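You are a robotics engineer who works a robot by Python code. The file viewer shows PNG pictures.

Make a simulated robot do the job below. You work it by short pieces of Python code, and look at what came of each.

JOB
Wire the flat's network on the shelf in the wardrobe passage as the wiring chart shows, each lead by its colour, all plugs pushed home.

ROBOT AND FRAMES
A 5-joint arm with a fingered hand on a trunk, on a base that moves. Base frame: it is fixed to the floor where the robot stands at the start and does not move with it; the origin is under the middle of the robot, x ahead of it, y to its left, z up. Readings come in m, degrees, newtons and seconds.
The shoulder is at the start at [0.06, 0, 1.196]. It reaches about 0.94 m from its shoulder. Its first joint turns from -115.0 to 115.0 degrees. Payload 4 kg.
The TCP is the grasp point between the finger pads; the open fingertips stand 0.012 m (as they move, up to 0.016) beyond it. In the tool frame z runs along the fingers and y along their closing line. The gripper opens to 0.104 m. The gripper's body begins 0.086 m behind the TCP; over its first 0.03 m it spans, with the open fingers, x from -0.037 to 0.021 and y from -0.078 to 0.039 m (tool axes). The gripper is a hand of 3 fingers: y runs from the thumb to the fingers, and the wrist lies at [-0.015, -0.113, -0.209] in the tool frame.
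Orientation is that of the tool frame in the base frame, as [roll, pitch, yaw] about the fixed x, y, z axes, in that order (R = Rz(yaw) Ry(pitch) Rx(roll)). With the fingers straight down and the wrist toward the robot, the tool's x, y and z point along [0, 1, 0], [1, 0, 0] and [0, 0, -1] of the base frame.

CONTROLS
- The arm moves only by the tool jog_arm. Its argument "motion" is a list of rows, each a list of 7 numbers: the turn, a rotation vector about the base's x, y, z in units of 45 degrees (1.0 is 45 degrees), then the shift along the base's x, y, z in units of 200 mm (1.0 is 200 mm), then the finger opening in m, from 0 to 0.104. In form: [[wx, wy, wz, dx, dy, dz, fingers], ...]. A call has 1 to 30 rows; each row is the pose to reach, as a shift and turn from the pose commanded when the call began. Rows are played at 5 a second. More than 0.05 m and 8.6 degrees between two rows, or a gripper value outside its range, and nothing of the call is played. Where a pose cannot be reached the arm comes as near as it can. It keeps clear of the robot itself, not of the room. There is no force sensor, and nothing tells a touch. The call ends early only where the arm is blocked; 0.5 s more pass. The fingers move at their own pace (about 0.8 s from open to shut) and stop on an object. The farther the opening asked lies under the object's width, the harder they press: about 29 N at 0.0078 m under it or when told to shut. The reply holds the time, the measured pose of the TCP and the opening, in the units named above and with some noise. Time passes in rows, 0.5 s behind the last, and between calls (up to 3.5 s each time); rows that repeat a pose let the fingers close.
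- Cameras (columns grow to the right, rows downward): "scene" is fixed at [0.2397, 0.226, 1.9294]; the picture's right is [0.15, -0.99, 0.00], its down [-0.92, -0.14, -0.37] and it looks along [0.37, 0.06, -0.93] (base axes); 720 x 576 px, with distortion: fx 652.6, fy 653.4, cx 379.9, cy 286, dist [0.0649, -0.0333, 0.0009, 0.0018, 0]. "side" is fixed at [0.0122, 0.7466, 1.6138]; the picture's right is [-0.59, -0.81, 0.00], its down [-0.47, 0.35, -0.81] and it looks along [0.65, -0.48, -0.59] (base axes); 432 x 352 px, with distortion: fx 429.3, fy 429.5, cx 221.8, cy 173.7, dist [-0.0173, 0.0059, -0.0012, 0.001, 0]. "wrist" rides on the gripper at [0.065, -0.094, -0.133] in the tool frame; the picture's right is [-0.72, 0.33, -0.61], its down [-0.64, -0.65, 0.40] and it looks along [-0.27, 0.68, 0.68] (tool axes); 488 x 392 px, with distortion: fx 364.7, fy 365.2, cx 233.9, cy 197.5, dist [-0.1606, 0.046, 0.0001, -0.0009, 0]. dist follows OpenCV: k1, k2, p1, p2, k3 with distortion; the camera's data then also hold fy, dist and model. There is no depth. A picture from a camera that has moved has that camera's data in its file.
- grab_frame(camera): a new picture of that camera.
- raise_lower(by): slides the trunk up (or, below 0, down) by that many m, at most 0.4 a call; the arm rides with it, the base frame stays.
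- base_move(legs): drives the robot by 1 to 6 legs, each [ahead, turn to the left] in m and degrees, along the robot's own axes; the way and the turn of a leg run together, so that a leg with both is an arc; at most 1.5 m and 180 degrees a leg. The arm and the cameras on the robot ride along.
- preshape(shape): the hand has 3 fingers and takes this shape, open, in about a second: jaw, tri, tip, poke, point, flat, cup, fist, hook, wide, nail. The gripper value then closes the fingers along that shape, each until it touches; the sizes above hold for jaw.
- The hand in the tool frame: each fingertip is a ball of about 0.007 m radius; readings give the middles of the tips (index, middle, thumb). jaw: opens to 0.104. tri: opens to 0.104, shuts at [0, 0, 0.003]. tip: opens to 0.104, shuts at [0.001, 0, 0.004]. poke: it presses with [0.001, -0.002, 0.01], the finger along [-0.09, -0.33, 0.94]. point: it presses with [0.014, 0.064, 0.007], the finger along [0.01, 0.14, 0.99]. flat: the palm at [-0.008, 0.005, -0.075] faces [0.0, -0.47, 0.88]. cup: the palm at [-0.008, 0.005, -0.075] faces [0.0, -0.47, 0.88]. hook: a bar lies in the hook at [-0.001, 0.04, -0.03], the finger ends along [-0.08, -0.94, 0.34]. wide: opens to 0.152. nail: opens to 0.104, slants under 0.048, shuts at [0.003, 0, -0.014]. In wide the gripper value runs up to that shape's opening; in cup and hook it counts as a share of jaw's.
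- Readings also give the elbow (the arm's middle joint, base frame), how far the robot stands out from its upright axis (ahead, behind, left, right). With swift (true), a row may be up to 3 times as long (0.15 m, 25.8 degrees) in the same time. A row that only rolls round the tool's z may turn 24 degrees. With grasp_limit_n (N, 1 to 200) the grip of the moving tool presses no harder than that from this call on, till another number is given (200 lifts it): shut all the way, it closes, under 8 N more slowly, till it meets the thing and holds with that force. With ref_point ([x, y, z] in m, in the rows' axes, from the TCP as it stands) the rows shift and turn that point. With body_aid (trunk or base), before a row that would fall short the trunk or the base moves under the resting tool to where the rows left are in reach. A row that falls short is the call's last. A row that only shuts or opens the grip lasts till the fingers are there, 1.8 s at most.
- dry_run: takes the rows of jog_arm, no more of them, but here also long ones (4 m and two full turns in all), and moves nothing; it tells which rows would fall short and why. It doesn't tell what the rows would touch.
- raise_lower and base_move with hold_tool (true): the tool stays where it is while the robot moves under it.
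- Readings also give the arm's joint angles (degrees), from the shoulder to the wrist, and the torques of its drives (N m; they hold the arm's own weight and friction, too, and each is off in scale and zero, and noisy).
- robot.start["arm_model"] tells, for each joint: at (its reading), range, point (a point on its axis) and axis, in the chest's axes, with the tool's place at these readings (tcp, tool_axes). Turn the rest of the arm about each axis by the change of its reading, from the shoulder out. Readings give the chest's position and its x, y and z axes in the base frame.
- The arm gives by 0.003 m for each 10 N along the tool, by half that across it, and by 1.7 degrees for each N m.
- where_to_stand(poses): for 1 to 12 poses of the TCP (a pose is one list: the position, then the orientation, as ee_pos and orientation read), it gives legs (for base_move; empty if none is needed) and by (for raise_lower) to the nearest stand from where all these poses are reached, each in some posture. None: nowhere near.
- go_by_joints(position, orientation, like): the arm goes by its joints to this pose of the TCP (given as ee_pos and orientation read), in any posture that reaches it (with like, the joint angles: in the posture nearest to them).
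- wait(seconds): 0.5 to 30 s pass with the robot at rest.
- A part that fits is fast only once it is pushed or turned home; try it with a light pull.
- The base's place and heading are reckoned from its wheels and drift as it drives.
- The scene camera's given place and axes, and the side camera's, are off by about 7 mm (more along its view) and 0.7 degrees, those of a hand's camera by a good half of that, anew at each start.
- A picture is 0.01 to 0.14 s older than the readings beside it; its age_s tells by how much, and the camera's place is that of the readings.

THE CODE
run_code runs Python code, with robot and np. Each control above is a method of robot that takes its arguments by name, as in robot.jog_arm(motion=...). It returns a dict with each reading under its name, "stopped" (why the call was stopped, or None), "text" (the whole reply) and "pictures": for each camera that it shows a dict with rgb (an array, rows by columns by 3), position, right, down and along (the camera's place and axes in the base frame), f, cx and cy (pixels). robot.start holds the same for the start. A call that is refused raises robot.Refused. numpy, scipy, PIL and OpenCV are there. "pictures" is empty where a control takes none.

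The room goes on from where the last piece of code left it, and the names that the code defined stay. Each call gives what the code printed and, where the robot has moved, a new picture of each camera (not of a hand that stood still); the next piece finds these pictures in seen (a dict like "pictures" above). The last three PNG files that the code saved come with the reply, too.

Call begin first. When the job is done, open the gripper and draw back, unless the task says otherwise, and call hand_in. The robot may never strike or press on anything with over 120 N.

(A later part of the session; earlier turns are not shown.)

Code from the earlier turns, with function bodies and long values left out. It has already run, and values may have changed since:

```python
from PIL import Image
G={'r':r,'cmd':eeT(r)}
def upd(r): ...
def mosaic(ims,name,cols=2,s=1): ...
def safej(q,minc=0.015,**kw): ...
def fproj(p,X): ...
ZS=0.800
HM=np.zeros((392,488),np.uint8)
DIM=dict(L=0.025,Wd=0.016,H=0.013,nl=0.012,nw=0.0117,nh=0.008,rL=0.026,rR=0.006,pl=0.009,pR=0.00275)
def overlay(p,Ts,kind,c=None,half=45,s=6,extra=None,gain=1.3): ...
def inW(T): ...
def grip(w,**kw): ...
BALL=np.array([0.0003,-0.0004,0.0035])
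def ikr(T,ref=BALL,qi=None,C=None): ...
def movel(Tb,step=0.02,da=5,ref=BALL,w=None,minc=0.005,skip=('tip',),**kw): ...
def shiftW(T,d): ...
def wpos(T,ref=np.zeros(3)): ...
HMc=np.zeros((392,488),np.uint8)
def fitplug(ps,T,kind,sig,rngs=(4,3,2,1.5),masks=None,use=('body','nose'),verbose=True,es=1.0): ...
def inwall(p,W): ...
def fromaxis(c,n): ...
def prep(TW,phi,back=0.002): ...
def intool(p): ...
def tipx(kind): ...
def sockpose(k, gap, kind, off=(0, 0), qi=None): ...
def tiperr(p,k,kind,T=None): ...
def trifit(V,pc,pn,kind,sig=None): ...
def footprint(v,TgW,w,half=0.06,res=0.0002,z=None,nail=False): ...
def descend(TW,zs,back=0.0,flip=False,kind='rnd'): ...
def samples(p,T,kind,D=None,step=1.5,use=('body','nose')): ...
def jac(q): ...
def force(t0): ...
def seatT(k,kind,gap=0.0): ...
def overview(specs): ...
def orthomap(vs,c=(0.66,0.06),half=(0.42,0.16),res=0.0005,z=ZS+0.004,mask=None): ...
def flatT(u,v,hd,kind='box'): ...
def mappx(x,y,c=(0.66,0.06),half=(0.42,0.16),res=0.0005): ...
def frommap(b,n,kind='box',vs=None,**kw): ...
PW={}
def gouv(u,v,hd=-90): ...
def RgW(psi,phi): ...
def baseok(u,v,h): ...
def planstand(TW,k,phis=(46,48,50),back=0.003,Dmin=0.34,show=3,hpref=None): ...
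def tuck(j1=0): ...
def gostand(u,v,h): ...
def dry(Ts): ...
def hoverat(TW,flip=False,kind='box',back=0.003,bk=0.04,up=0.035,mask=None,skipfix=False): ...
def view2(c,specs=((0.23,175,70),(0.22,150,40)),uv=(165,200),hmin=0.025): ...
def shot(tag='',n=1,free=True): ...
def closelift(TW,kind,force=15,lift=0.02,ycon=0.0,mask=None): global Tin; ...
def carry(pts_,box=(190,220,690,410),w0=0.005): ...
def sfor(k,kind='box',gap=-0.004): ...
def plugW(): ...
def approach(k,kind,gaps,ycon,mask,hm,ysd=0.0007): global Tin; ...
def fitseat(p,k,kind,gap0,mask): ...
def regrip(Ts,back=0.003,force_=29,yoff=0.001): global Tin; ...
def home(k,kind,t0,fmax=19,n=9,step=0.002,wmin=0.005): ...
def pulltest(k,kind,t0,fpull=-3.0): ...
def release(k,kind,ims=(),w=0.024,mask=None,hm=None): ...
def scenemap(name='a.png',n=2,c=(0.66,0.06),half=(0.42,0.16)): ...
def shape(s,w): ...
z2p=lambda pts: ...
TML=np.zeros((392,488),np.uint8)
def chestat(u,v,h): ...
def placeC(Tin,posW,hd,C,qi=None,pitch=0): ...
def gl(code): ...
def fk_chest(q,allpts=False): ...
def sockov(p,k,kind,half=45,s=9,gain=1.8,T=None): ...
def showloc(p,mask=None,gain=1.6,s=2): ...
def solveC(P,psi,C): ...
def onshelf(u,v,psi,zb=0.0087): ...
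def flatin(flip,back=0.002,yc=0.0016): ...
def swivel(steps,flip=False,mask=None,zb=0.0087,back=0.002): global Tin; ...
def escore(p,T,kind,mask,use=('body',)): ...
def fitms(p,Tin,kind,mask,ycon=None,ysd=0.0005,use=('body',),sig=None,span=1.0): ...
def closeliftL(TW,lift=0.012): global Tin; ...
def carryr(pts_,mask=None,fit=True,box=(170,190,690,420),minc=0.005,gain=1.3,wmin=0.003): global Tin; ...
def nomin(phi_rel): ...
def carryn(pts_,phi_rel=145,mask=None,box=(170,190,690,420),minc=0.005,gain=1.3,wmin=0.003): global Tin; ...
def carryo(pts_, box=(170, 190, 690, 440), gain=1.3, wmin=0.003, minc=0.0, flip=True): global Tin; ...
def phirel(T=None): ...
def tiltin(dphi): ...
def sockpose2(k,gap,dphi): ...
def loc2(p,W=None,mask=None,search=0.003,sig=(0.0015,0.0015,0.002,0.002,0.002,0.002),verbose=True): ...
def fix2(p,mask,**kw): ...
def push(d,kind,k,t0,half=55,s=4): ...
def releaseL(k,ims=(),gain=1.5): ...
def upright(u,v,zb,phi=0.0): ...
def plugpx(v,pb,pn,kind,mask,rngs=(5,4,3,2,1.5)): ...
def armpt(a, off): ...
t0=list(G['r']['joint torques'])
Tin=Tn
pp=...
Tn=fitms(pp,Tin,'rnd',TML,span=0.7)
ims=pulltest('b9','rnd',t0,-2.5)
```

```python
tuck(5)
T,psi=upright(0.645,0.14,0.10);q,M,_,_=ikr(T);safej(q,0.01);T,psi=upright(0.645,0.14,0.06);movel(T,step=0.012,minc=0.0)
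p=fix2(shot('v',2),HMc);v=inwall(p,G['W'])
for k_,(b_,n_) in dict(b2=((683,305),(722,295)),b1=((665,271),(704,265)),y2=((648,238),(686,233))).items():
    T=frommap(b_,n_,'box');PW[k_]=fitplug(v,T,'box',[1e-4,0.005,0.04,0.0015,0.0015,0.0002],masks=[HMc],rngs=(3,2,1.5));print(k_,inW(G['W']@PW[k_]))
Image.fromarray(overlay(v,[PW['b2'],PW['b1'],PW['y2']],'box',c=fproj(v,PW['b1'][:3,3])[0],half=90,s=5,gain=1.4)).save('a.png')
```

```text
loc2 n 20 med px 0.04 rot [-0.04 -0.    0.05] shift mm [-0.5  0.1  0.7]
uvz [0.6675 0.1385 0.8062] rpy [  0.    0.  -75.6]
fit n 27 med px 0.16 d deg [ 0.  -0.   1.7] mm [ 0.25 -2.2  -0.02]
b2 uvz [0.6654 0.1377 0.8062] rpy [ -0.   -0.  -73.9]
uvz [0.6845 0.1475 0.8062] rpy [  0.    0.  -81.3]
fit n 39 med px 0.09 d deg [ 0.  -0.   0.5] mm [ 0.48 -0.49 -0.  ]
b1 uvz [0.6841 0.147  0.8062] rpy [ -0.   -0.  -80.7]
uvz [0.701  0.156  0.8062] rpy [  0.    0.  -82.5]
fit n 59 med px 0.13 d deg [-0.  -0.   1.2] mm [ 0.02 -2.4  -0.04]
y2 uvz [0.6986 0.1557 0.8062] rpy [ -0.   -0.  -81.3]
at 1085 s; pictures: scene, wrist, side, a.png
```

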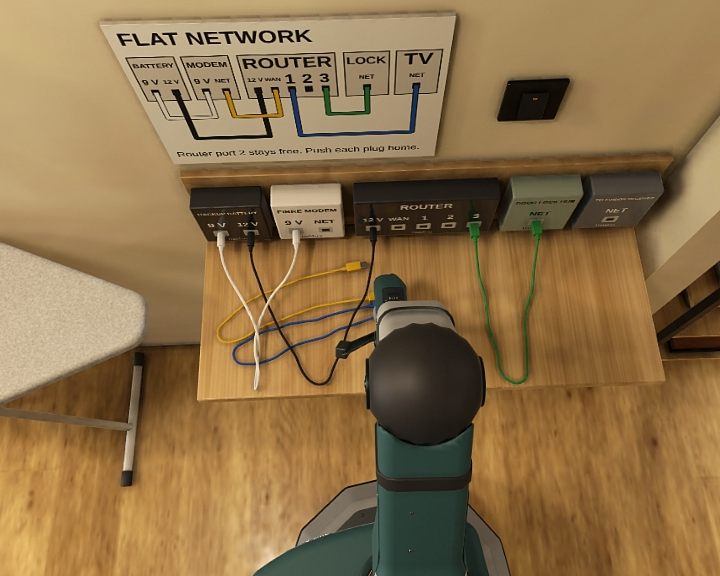

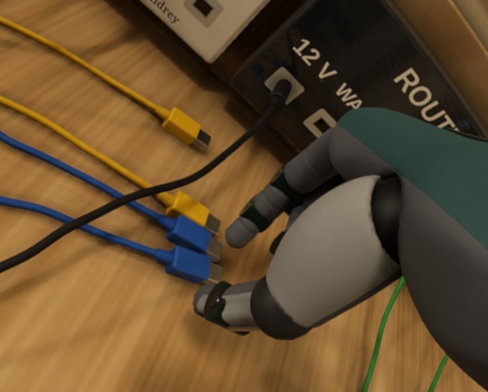

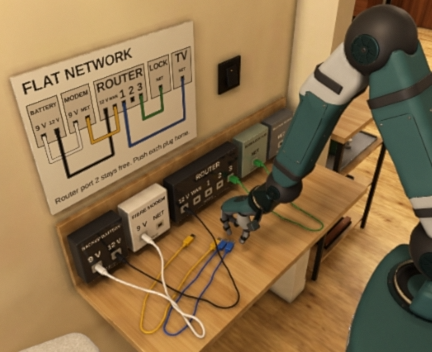

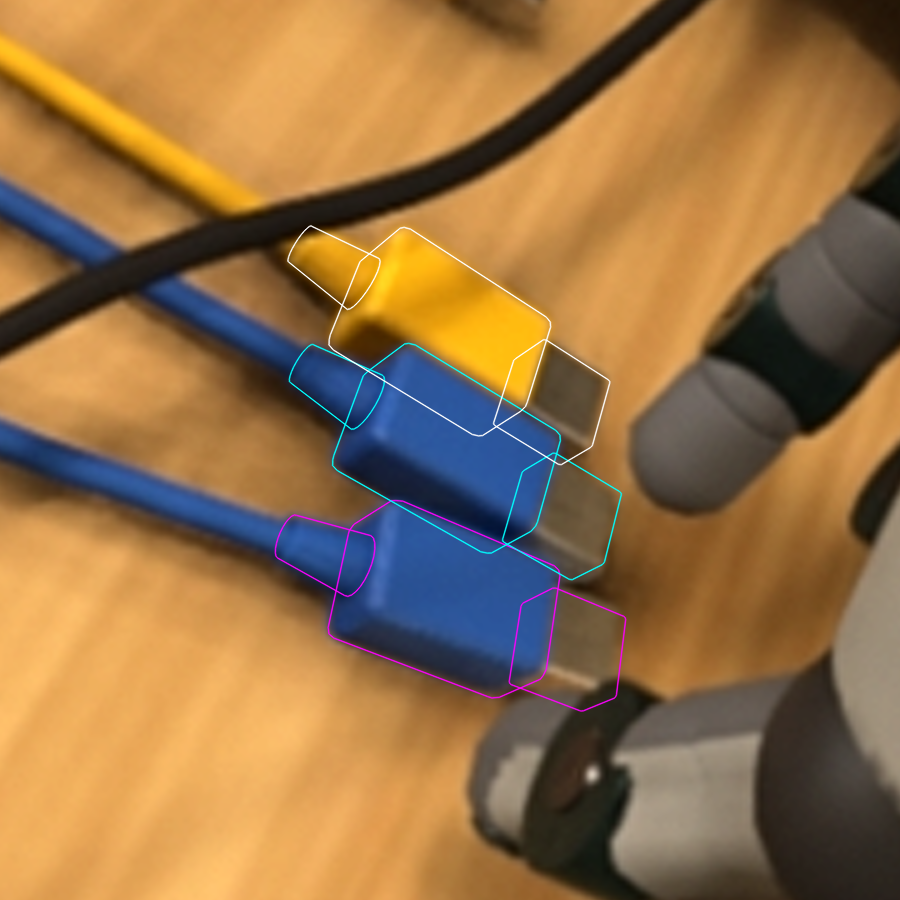

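```python
IDX=np.array([0.0,0.0195,0.004])
def idxpose(u,v,z,phi=0.0):
    T,psi=upright(u-0.02,v,z-ZS,phi)
    for i in range(2):
        d=np.array([u,v,z])-wpos(T,IDX);c=wpos(T,BALL)+d;T,psi=upright(c[0],c[1],c[2]-ZS,phi)
    return T
def presson(u,v,f=2.0,z0=0.8235):
    movel(idxpose(u,v,z0+0.008),step=0.012,minc=-0.02);movel(idxpose(u,v,z0),step=0.004,minc=-0.02);upd(robot.wait(seconds=0.5));t0=list(G['r']['joint torques']);z=z0
    for i in range(8):
        z-=0.001;movel(idxpose(u,v,z),minc=-0.02);F=force(t0);print('z %.4f'%z,F,G['r']['fingertips'][0])
        if F[2]<-f:break
    return z,t0
def crop(s=1.7,box=(80,130,380,392),gain=1.3): 
    im=Image.fromarray((shot('push')['rgb']*gain).clip(0,255).astype(np.uint8)).crop(box);return im.resize((int(im.size[0]*s),int(im.size[1]*s)),Image.LANCZOS)
z,t0=presson(0.668,0.1385);ims=[crop(1.5)]
for du,dv in[(-0.012,-0.002),(-0.028,-0.005),(-0.045,-0.008)]:
    movel(idxpose(0.668+du,0.1385+dv,z),step=0.005,minc=-0.02);ims.append(crop(1.5));print(force(t0))
movel(shiftW(G['cmd'],(0,0,0.04)),step=0.01,minc=-0.02);mosaic(ims,'a.png',4)
```

```text
z 0.8225 [ 1.5  0.3 -2.1] [0.0001, 0.0201, 0.0044]
[ 1.5  0.5 -2.5]
[ 1.3  0.1 -2.9]
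[ 1.4  0.8 -4.4]
at 1095 s; pictures: scene, wrist, side, a.png
```

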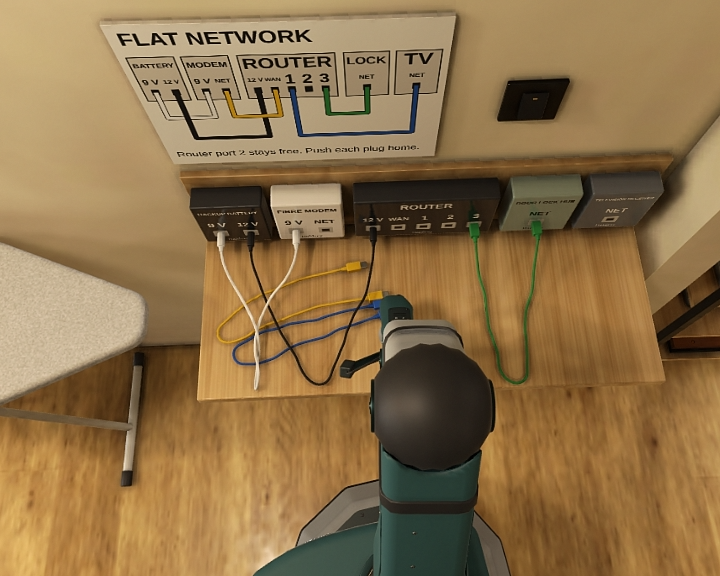

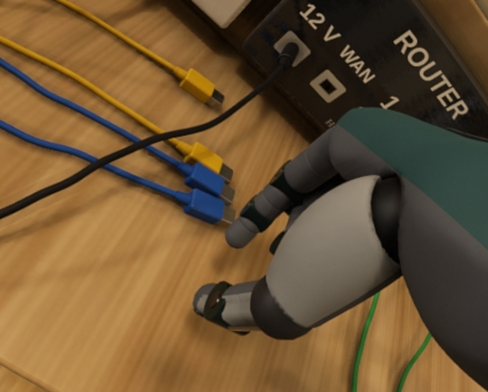

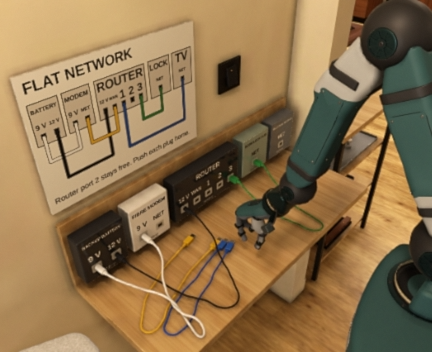

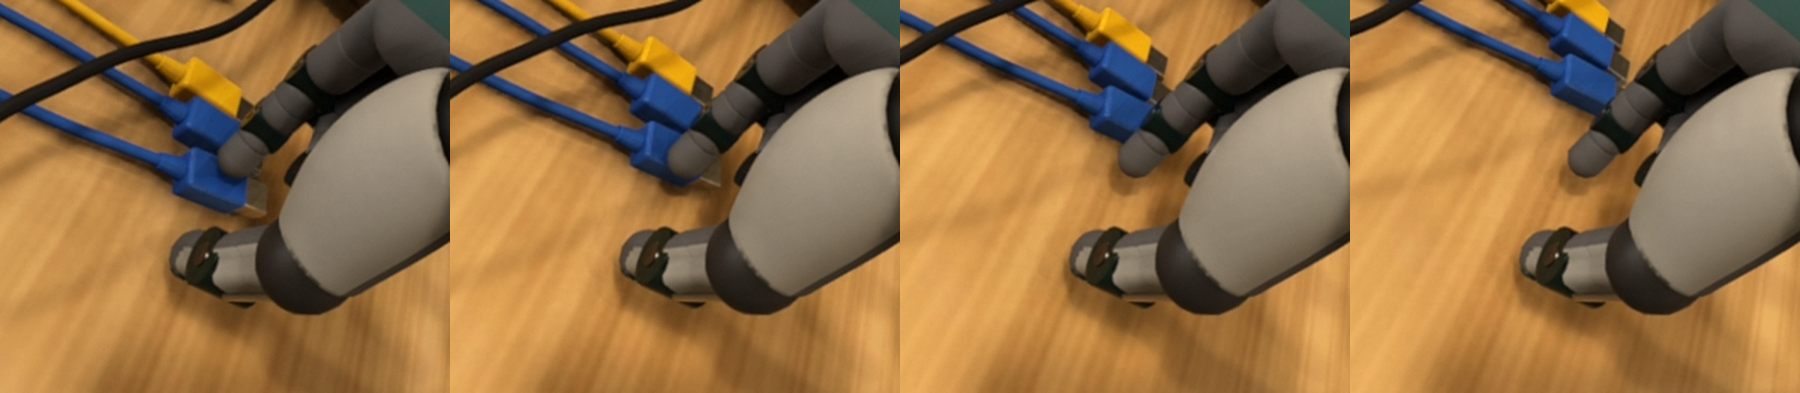

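```python
def presson(u,v,dt=0.25,z0=0.8225):
    movel(idxpose(u,v,z0+0.008),step=0.012,minc=-0.02);movel(idxpose(u,v,z0),step=0.004,minc=-0.02);t6=G['r']['joint torques'][5];z=z0
    for i in range(8):
        z-=0.001;movel(idxpose(u,v,z),minc=-0.02);d=G['r']['joint torques'][5]-t6;print('z %.4f d6 %.2f'%(z,d),G['r']['fingertips'][0])
        if d>dt:break
    return z,t6
z,t6=presson(0.668,0.1385);ims=[crop(1.5)]
for du,dv in[(-0.012,-0.002),(-0.028,-0.005),(-0.045,-0.008)]:
    movel(idxpose(0.668+du,0.1385+dv,z),step=0.005,minc=-0.02);ims.append(crop(1.5));print(G['r']['joint torques'][5]-t6)
movel(shiftW(G['cmd'],(0,0,0.04)),step=0.01,minc=-0.02);mosaic(ims,'a.png',4)
```

```text
z 0.8215 d6 0.11 [0.0001, 0.0201, 0.0044]
z 0.8205 d6 0.42 [0.0001, 0.0201, 0.0044]
0.27
0.06000000000000005
0.020000000000000018
at 1104 s; pictures: scene, wrist, side, a.png
```

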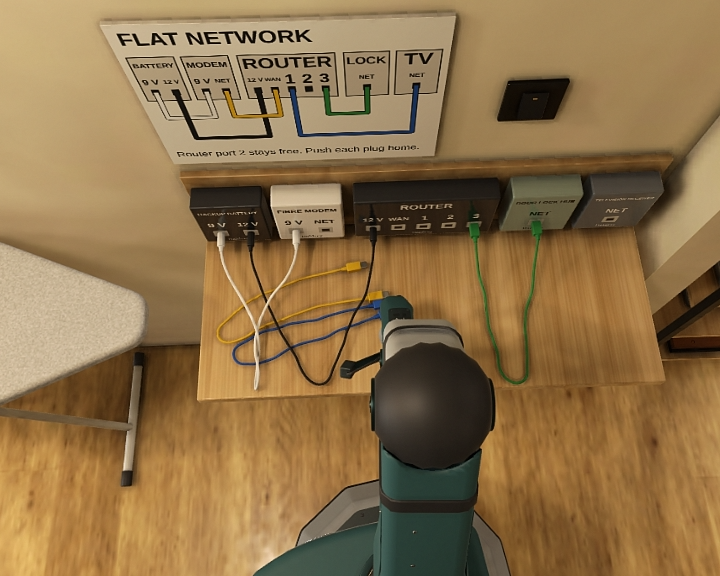

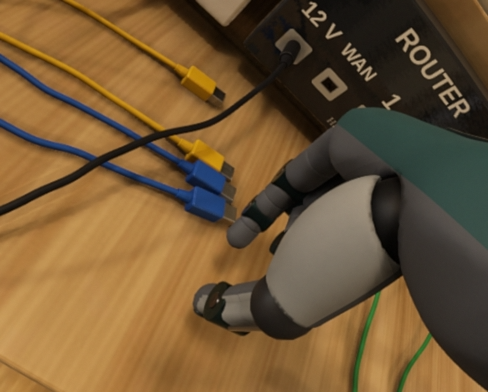

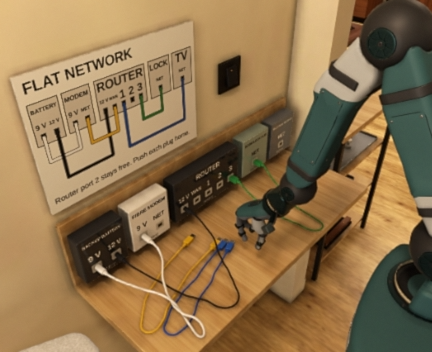

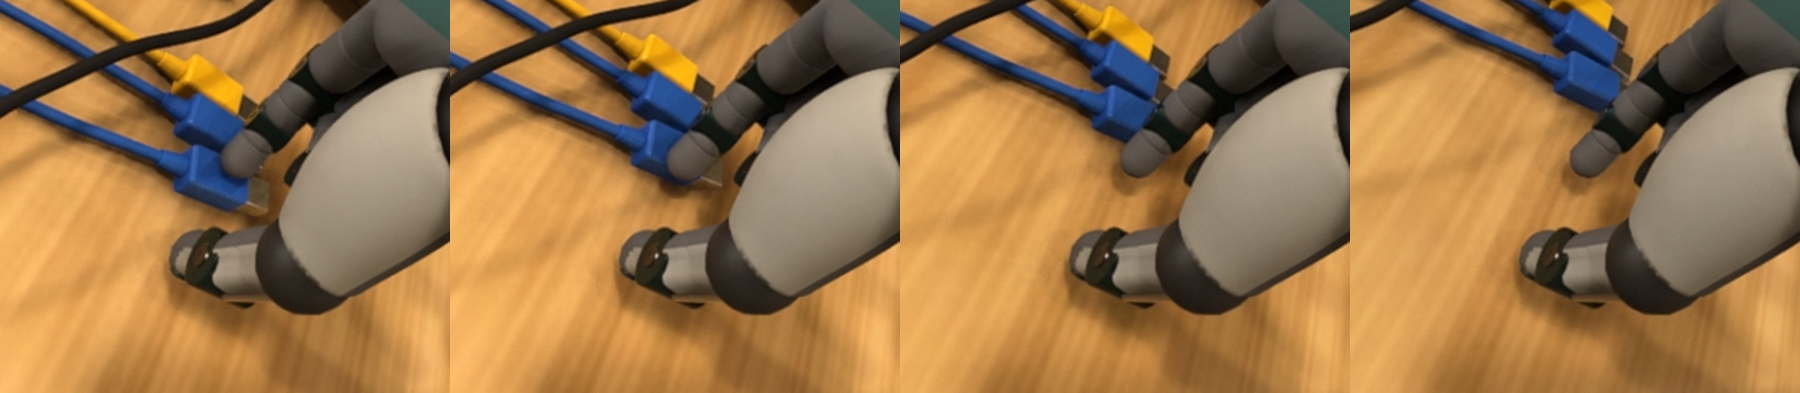

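```python
ims=[]
movel(idxpose(0.6692,0.1685,0.84),step=0.012,minc=-0.02);p=fix2(shot('v',2),HMc)
movel(idxpose(0.6692,0.1685,0.820),step=0.006,minc=-0.02);t6=G['r']['joint torques'][5];ims.append(crop(1.5))
for z in(0.815,0.8125,0.8105):
    movel(idxpose(0.6692,0.1685,z),step=0.003,minc=-0.02);d=G['r']['joint torques'][5]-t6;print(z,round(d,2))
    if d>0.4:break
ims.append(crop(1.5));c0=wpos(G['cmd'],BALL);print(c0)
grip(0.009);ims.append(crop(1.5));print(G['r']['width'],G['r']['fingertips'][::2])
movel(upright(c0[0]-0.008,c0[1]-0.002,c0[2]-ZS)[0],step=0.004,minc=-0.02);ims.append(crop(1.5))
mosaic(ims,'a.png',4)
```

```text
loc2 n 15 med px 0.06 rot [ 0.11 -0.03 -0.11] shift mm [ 0.3 -1.2  0.8]
0.815 0.0
0.8125 -0.04
0.8105 -0.06
[0.6493 0.1679 0.811 ]
0.0086 [[0.0009, 0.012, 0.0041], [0.0, -0.0123, 0.0026]]
at 1114 s; pictures: scene, wrist, side, a.png
```

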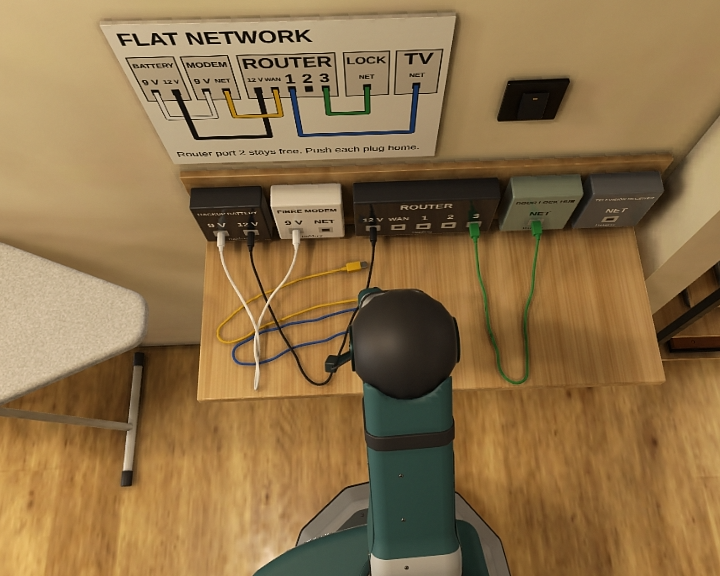

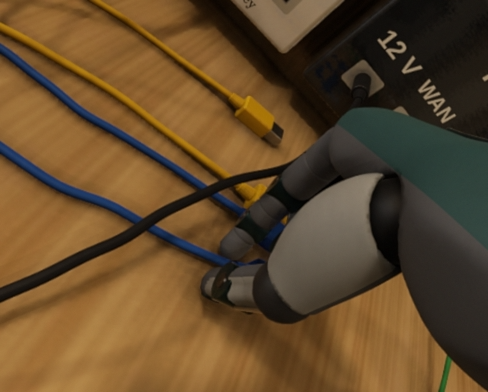

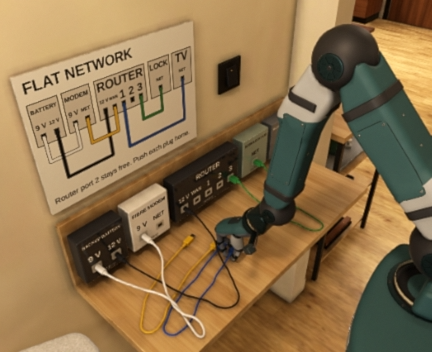

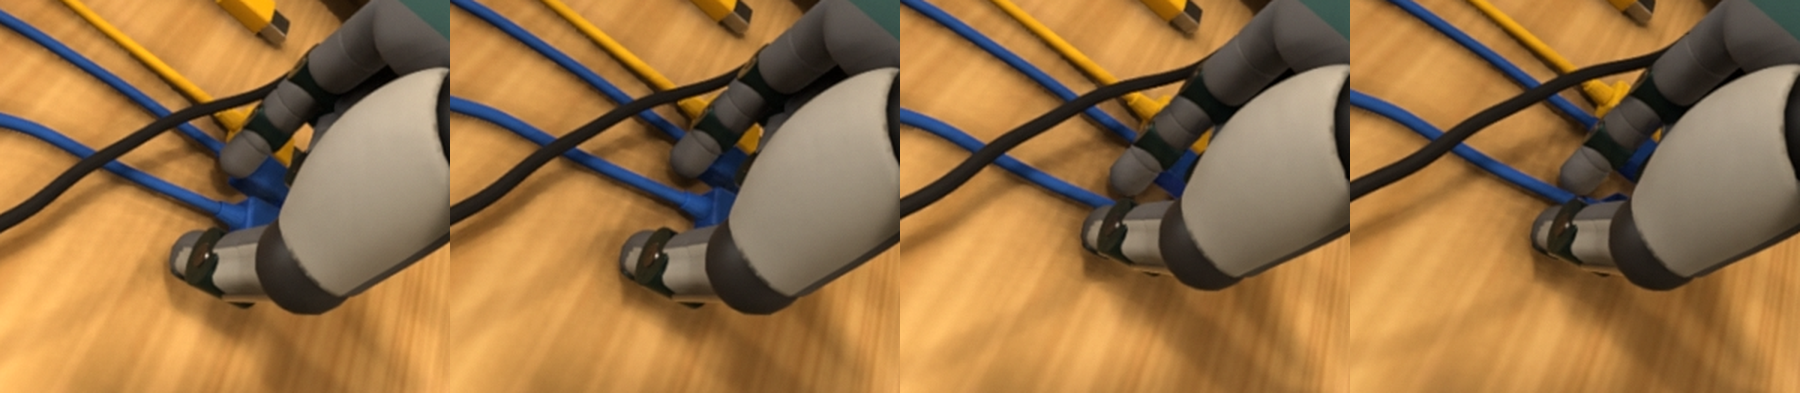

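```python
for u,v_ in[(0.628,0.162),(0.612,0.155),(0.603,0.150)]:
    movel(upright(u,v_,0.0108)[0],step=0.005,minc=-0.02)
grip(0.026);movel(shiftW(G['cmd'],(0,0,0.05)),step=0.01,minc=-0.02);movel(upright(0.60,0.11,0.07)[0],step=0.012,minc=0.0)
p=fix2(shot('v',2),HMc);v=inwall(p,G['W'])
```

```text
loc2 n 43 med px 0.03 rot [0.01 0.02 0.03] shift mm [ 0.1  1.  -1. ]
at 1121 s; pictures: scene, wrist, side
```

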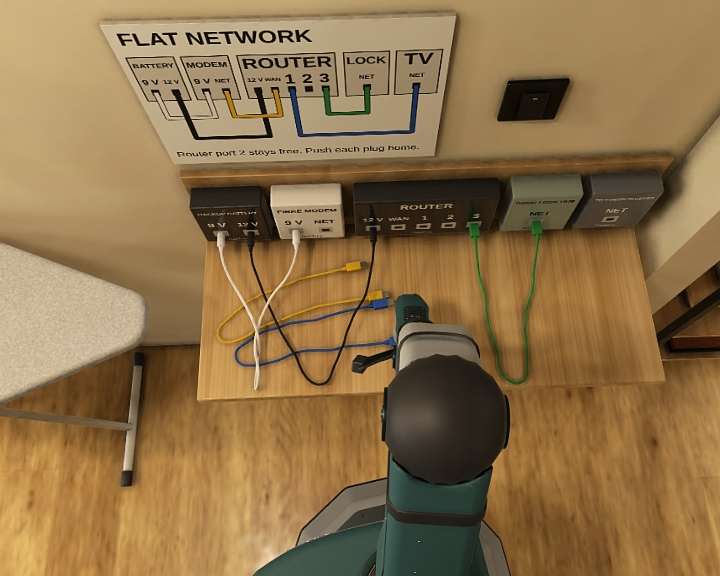

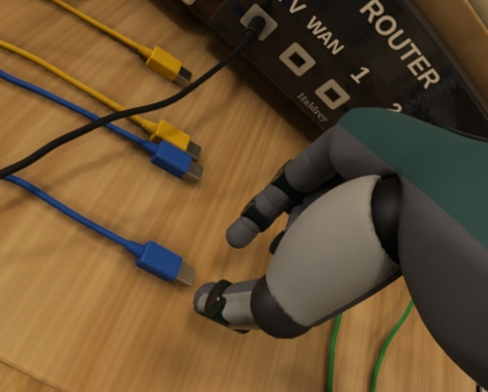

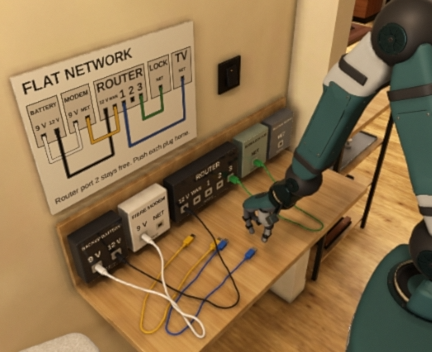

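```python
PW['b2']=plugpx(v,(159,261),(187,275),'box',HMc)
PW['b1']=fitplug(v,PW['b1'],'box',[1e-4,0.005,0.04,0.0015,0.0015,0.0002],masks=[HMc],rngs=(3,2,1.5));print(inW(G['W']@PW['b1']))
ims=[]
movel(idxpose(0.688,0.14,0.845),step=0.012,minc=-0.02);movel(idxpose(0.688,0.15,0.8245),step=0.008,minc=-0.02);movel(idxpose(0.6868,0.1845,0.8245),step=0.006,minc=-0.02);t6=G['r']['joint torques'][5];ims.append(crop(1.5))
for z in(0.819,0.815,0.8125,0.8108):
    movel(idxpose(0.6868,0.1845,z),step=0.003,minc=-0.02);d=G['r']['joint torques'][5]-t6;print(z,round(d,2))
    if d>0.45:break
ims.append(crop(1.5));c0=wpos(G['cmd'],BALL);print(c0)
grip(0.009);ims.append(crop(1.5));print(G['r']['width'],G['r']['fingertips'][::2])
movel(upright(c0[0]-0.008,c0[1]-0.003,c0[2]-ZS)[0],step=0.004,minc=-0.02);ims.append(crop(1.5))
mosaic(ims,'a.png',4)
```

```text
fit n 83 med px 0.16 d deg [ 0.   0.  -1.6] mm [-0.28 -0.18 -0.01]
uvz [0.6116 0.1209 0.8063] rpy [ -0.    0.  -85.6]
fit n 90 med px 0.14 d deg [ 0.  -0.  -1.1] mm [-0.12  0.02  0.02]
uvz [0.6841 0.1471 0.8063] rpy [  0.   -0.  -81.8]
0.819 -0.16
0.815 -0.14
0.8125 -0.13
0.8108 -0.07
[0.6669 0.1833 0.8113]
0.0087 [[0.0015, 0.012, 0.0043], [0.0008, -0.0122, 0.0024]]
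at 1132 s; pictures: scene, wrist, side, a.png
```

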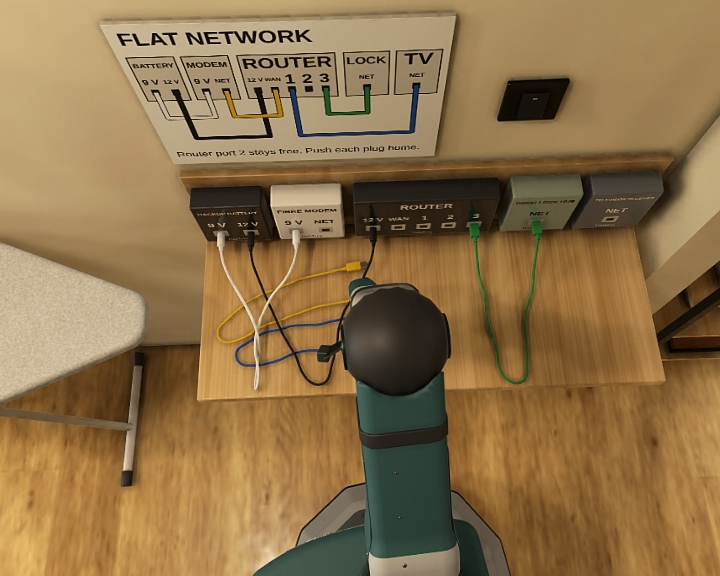

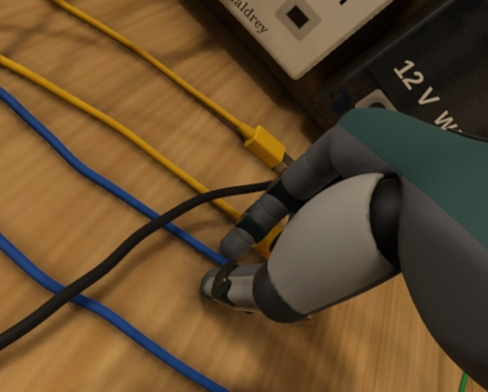

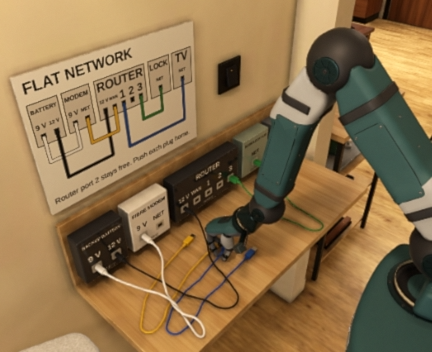

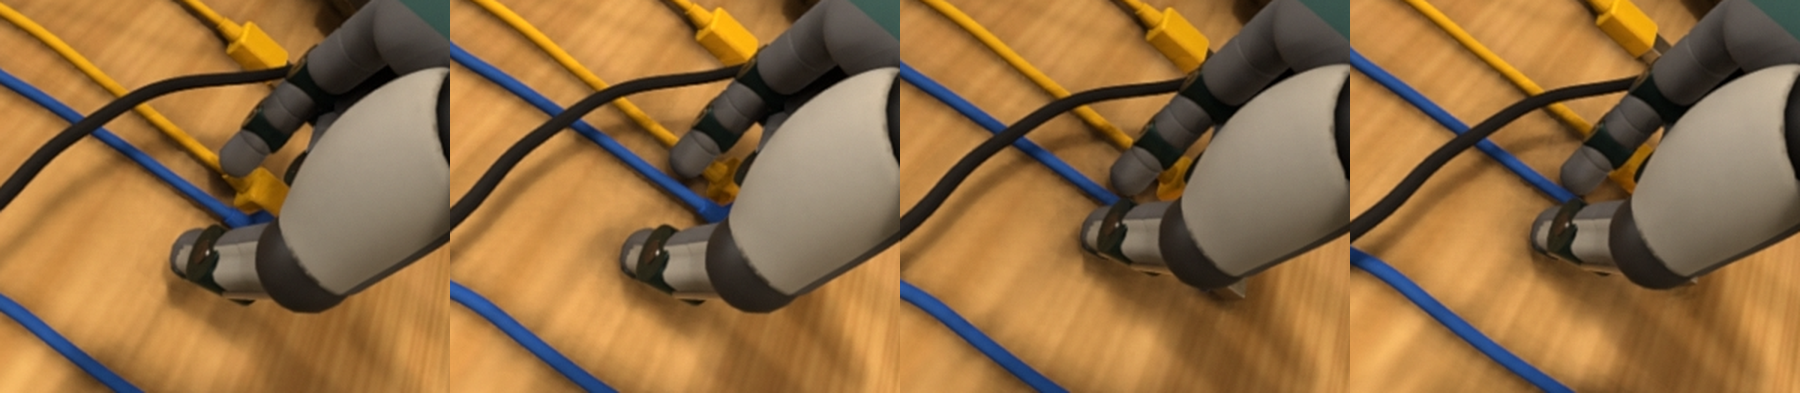

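```python
for u,v_ in[(0.650,0.172),(0.647,0.158)]:
    movel(upright(u,v_,0.0108)[0],step=0.005,minc=-0.02)
grip(0.02);movel(shiftW(G['cmd'],(0,-0.004,0.03)),step=0.01,minc=-0.02);movel(upright(0.645,0.13,0.08)[0],step=0.012,minc=0.0);grip(0.036)
p=fix2(shot('v',2),HMc);v=inwall(p,G['W']);Image.fromarray(p['rgb']).resize((976,784),Image.LANCZOS).save('a.png')
PW['y1']=fitplug(v,frommap((571,117),(610,112),'box'),'box',[1e-4,0.005,0.06,0.003,0.003,0.0002],masks=[HMc],rngs=(5,4,3,2,1.5));print(inW(G['W']@PW['y1']))
```

```text
loc2 n 24 med px 0.03 rot [ 0.04 -0.02 -0.06] shift mm [-0.1 -0.4  0.9]
uvz [0.7615 0.1945 0.8062] rpy [  0.    0.  -82.7]
fit n 81 med px 0.15 d deg [ 0.  -0.   2.2] mm [-0.06 -2.31 -0.  ]
uvz [0.7592 0.1943 0.8062] rpy [ -0.   -0.  -80.5]
at 1138 s; pictures: scene, wrist, side, a.png
```

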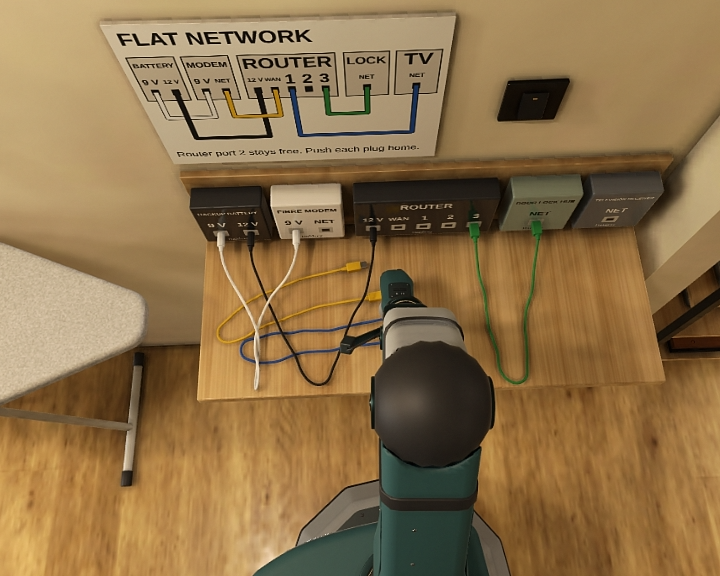

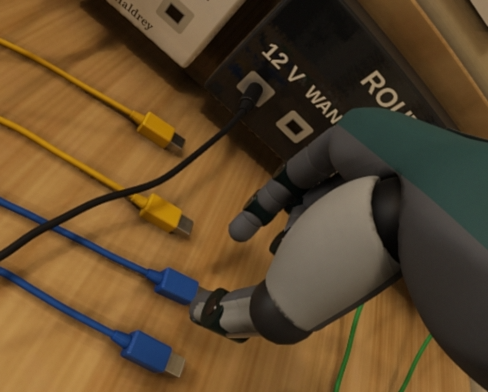

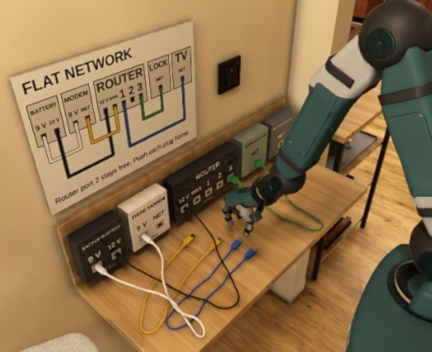

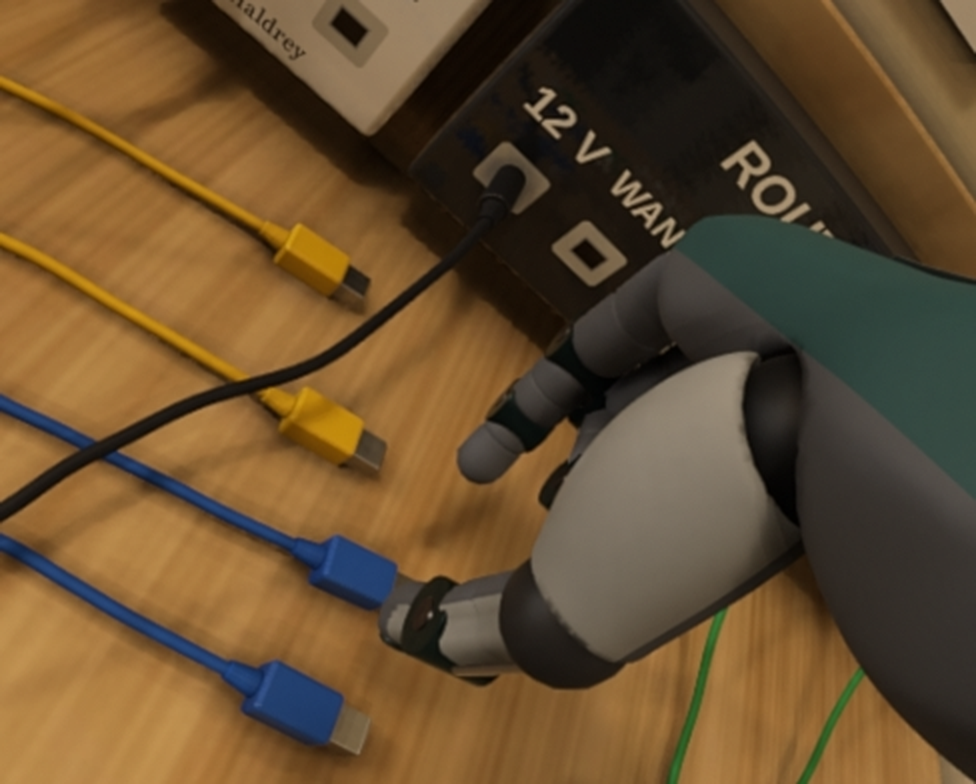

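```python
ims=[];print(G['r']['fingertips'][::2])
movel(upright(0.70,0.20,0.10)[0],step=0.015,minc=0.0);movel(upright(0.744,0.222,0.06)[0],step=0.012,minc=0.0);p=fix2(shot('v',2),HM);ims.append(crop(1.5))
t6=G['r']['joint torques'][5]
for zb in(0.03,0.018,0.0108):
    movel(upright(0.744,0.222,zb)[0],step=0.006,minc=-0.02);d=G['r']['joint torques'][5]-t6;print(zb,round(d,2))
    if abs(d)>0.45:break
ims.append(crop(1.5));grip(0.009)
for u,v_ in[(0.733,0.223),(0.719,0.225)]:
    movel(upright(u,v_,0.0108)[0],step=0.005,minc=-0.02);ims.append(crop(1.5))
grip(0.026);movel(shiftW(G['cmd'],(0,0,0.045)),step=0.01,minc=-0.02);mosaic(ims,'a.png',4)
```

```text
[[-0.0003, 0.0234, 0.0042], [-0.0008, -0.0266, 0.0028]]
loc2 n 32 med px 0.07 rot [-0.08 -0.04  0.06] shift mm [-0.   0.3 -1.3]
0.03 -0.13
0.018 -0.09
0.0108 -0.1
at 1154 s; pictures: scene, wrist, side, a.png
```

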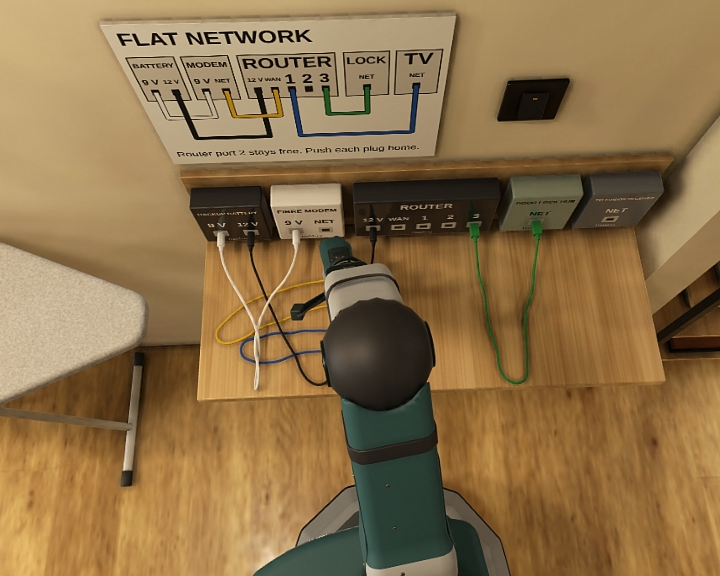

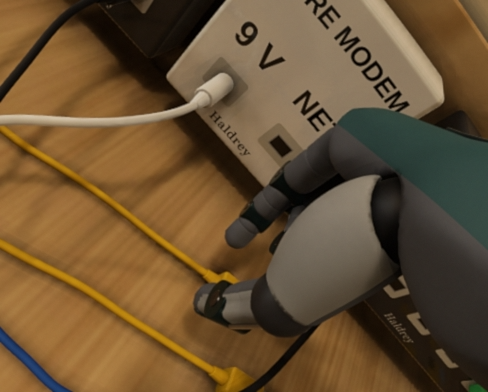

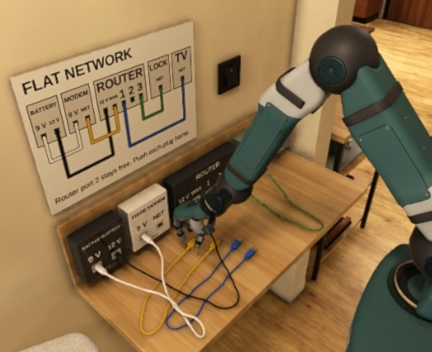

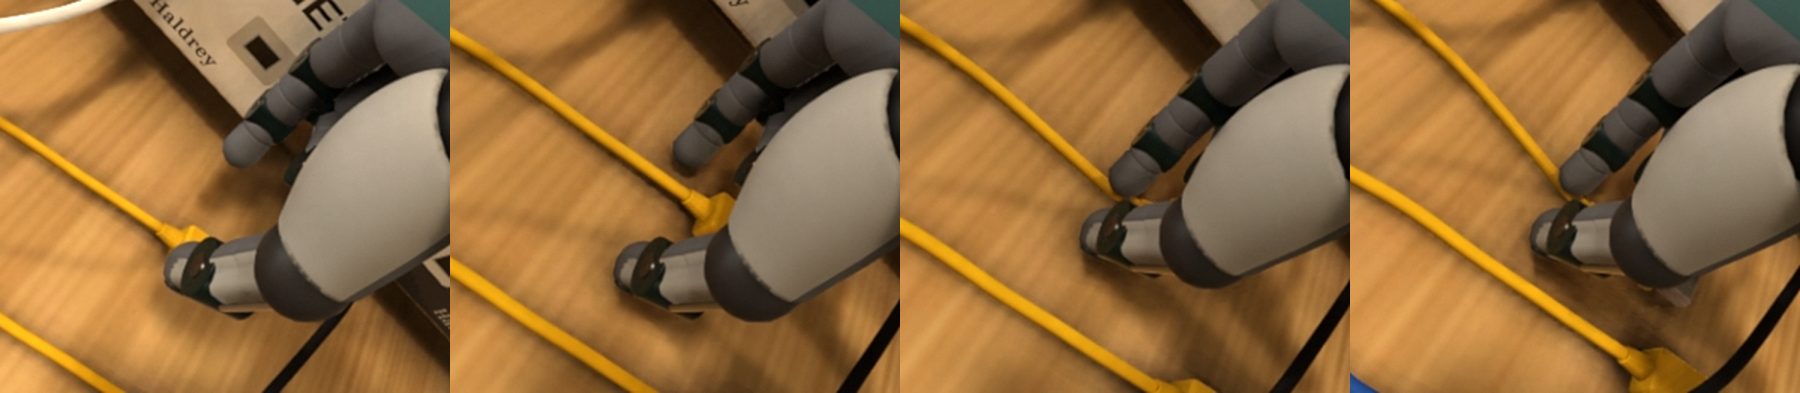

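```python
movel(upright(0.68,0.17,0.095)[0],step=0.012,minc=0.0);p=fix2(shot('v',2),HMc);v=inwall(p,G['W']);Image.fromarray(p['rgb']).resize((976,784),Image.LANCZOS).save('a.png')
```

```text
loc2 n 18 med px 0.04 rot [0.01 0.02 0.07] shift mm [0.5 0.2 0.2]
at 1156 s; pictures: scene, wrist, side, a.png
```

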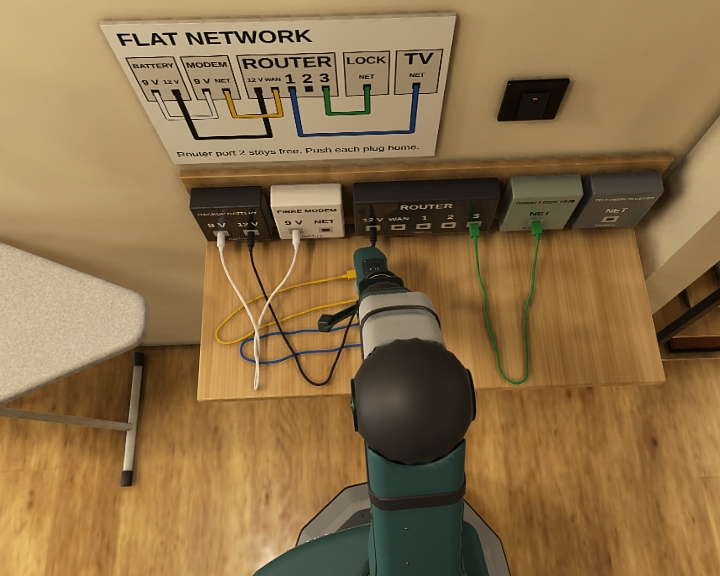

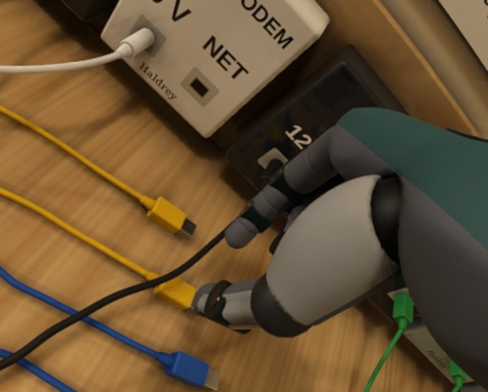

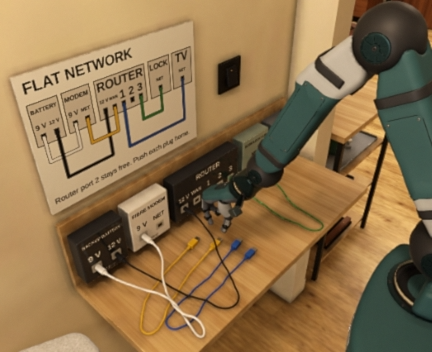

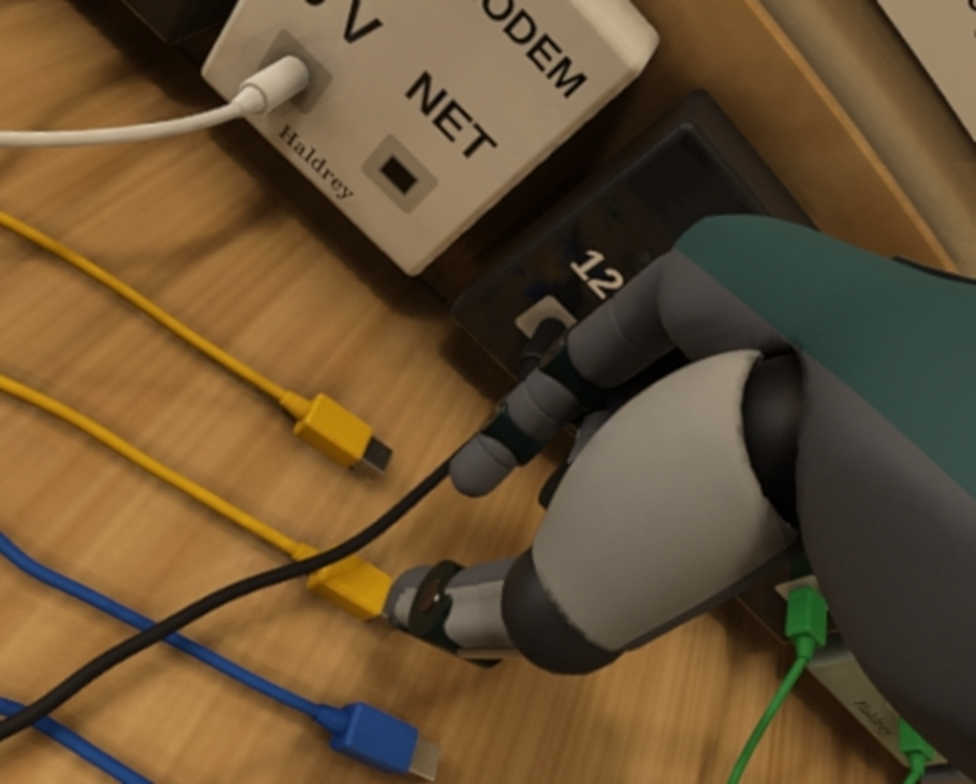

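```python
PW['y1']=plugpx(v,(167,215),(188,228),'box',HMc)
movel(upright(0.72,0.205,0.07)[0],step=0.012,minc=0.0)
ims=descend(PW['y1'],[0.04,0.02,0.012,0.0088],back=0.002,flip=True,kind='box');mosaic(ims,'b.png',4)
```

```text
fit n 71 med px 0.17 d deg [-0.   0.  -2.9] mm [-0.51 -0.57  0.  ]
uvz [0.744  0.1929 0.8063] rpy [ -0.   0. -81.]
0.04 [0.7443 0.1956 0.8405] [-0.4, -16.66, 0.24, -4.66, 0.04, -0.62, 0.04] [[-0.0002, 0.0203, 0.0052], [-0.0002, -0.0205, 0.0023]]
0.02 [0.7442 0.1956 0.8199] [-0.4, -17.31, 0.39, -4.15, 0.02, -0.56, 0.02] [[-0.0002, 0.0203, 0.0052], [-0.0002, -0.0205, 0.0023]]
0.012 [0.744  0.1958 0.8127] [-0.34, -17.11, 0.33, -3.94, 0.02, -0.61, 0.07] [[-0.0002, 0.0203, 0.0052], [-0.0002, -0.0205, 0.0023]]
0.0088 [0.7439 0.1954 0.8093] [-0.77, -16.24, 0.28, -3.95, 0.02, -0.44, -0.03] [[-0.0002, 0.0201, 0.0038], [-0.0002, -0.0205, 0.0023]]
at 1164 s; pictures: scene, wrist, side, b.png
```

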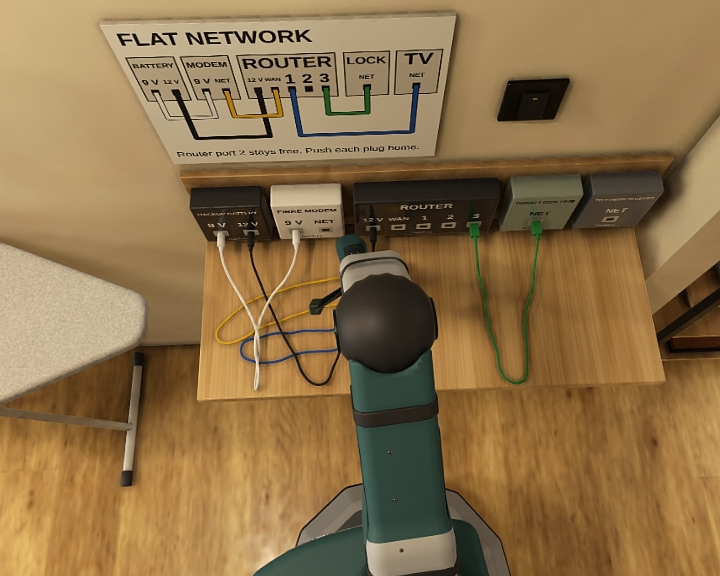

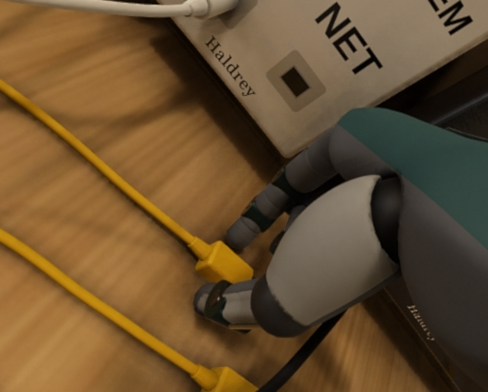

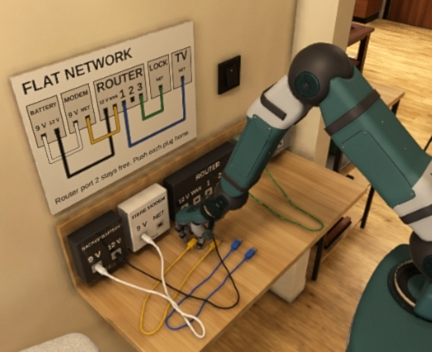

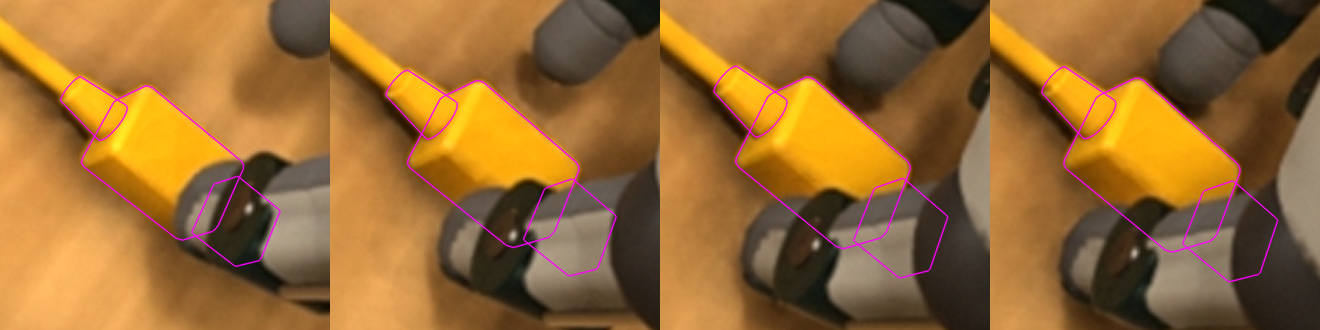

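```python
grip(0.0,grasp_limit_n=4);upd(robot.wait(seconds=0.5))
swivel([(0.738,0.215,-76),(0.728,0.24,-62),(0.724,0.25,-45)],flip=True,zb=0.0088)
grip(0.024);im1=crop(1.6);Tz=G['cmd'].copy();Tz[:3,3]-=Tz[:3,2]*0.02;movel(shiftW(Tz,(-0.005,0,0.035)),step=0.01,minc=-0.02);im2=crop(1.6)
mosaic([im1,im2],'b.png')
```

```text
(0.738, 0.215, -76) phi -4.7 w 0.0133 [[0.0014, 0.0139, 0.0046], [0.0004, -0.0134, 0.0028]] -16.48
inhand n 59 med 0.09 d deg [ 0.3 -0.3  0.1] mm [ 0.57  0.01 -0.12] | centre [-2.   1.2  6.4] axis [-0.997  0.001  0.077] phi_rel 175.6
    uvz [0.7402 0.2129 0.8061] rpy [  0.3  -0.3 -75.9]
(0.728, 0.24, -62) phi -12.8 w 0.0127 [[0.0014, 0.0139, 0.0046], [-0.0008, -0.0129, 0.0034]] -15.23
inhand n 59 med 0.12 d deg [ 0.2 -2.2 -0.4] mm [ 0.98  0.06 -0.03] | centre [-2.   1.3  6.7] axis [-0.983 -0.007  0.184] phi_rel 169.4
    uvz [0.7309 0.2382 0.8062] rpy [  0.3  -2.1 -62.4]
(0.724, 0.25, -45) phi -26.5 w 0.0129 [[0.0014, 0.0139, 0.0046], [0.0001, -0.0131, 0.0027]] -14.0
inhand n 56 med 0.15 d deg [ 1. -3.  0.] mm [ 0.96 -0.17  0.67] | centre [-1.5  1.   6.5] axis [-0.917  0.     0.4  ] phi_rel 156.4
    uvz [0.7271 0.2489 0.8069] rpy [  1.  -3. -45.]
at 1174 s; pictures: scene, wrist, side, a.png, b.png
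```

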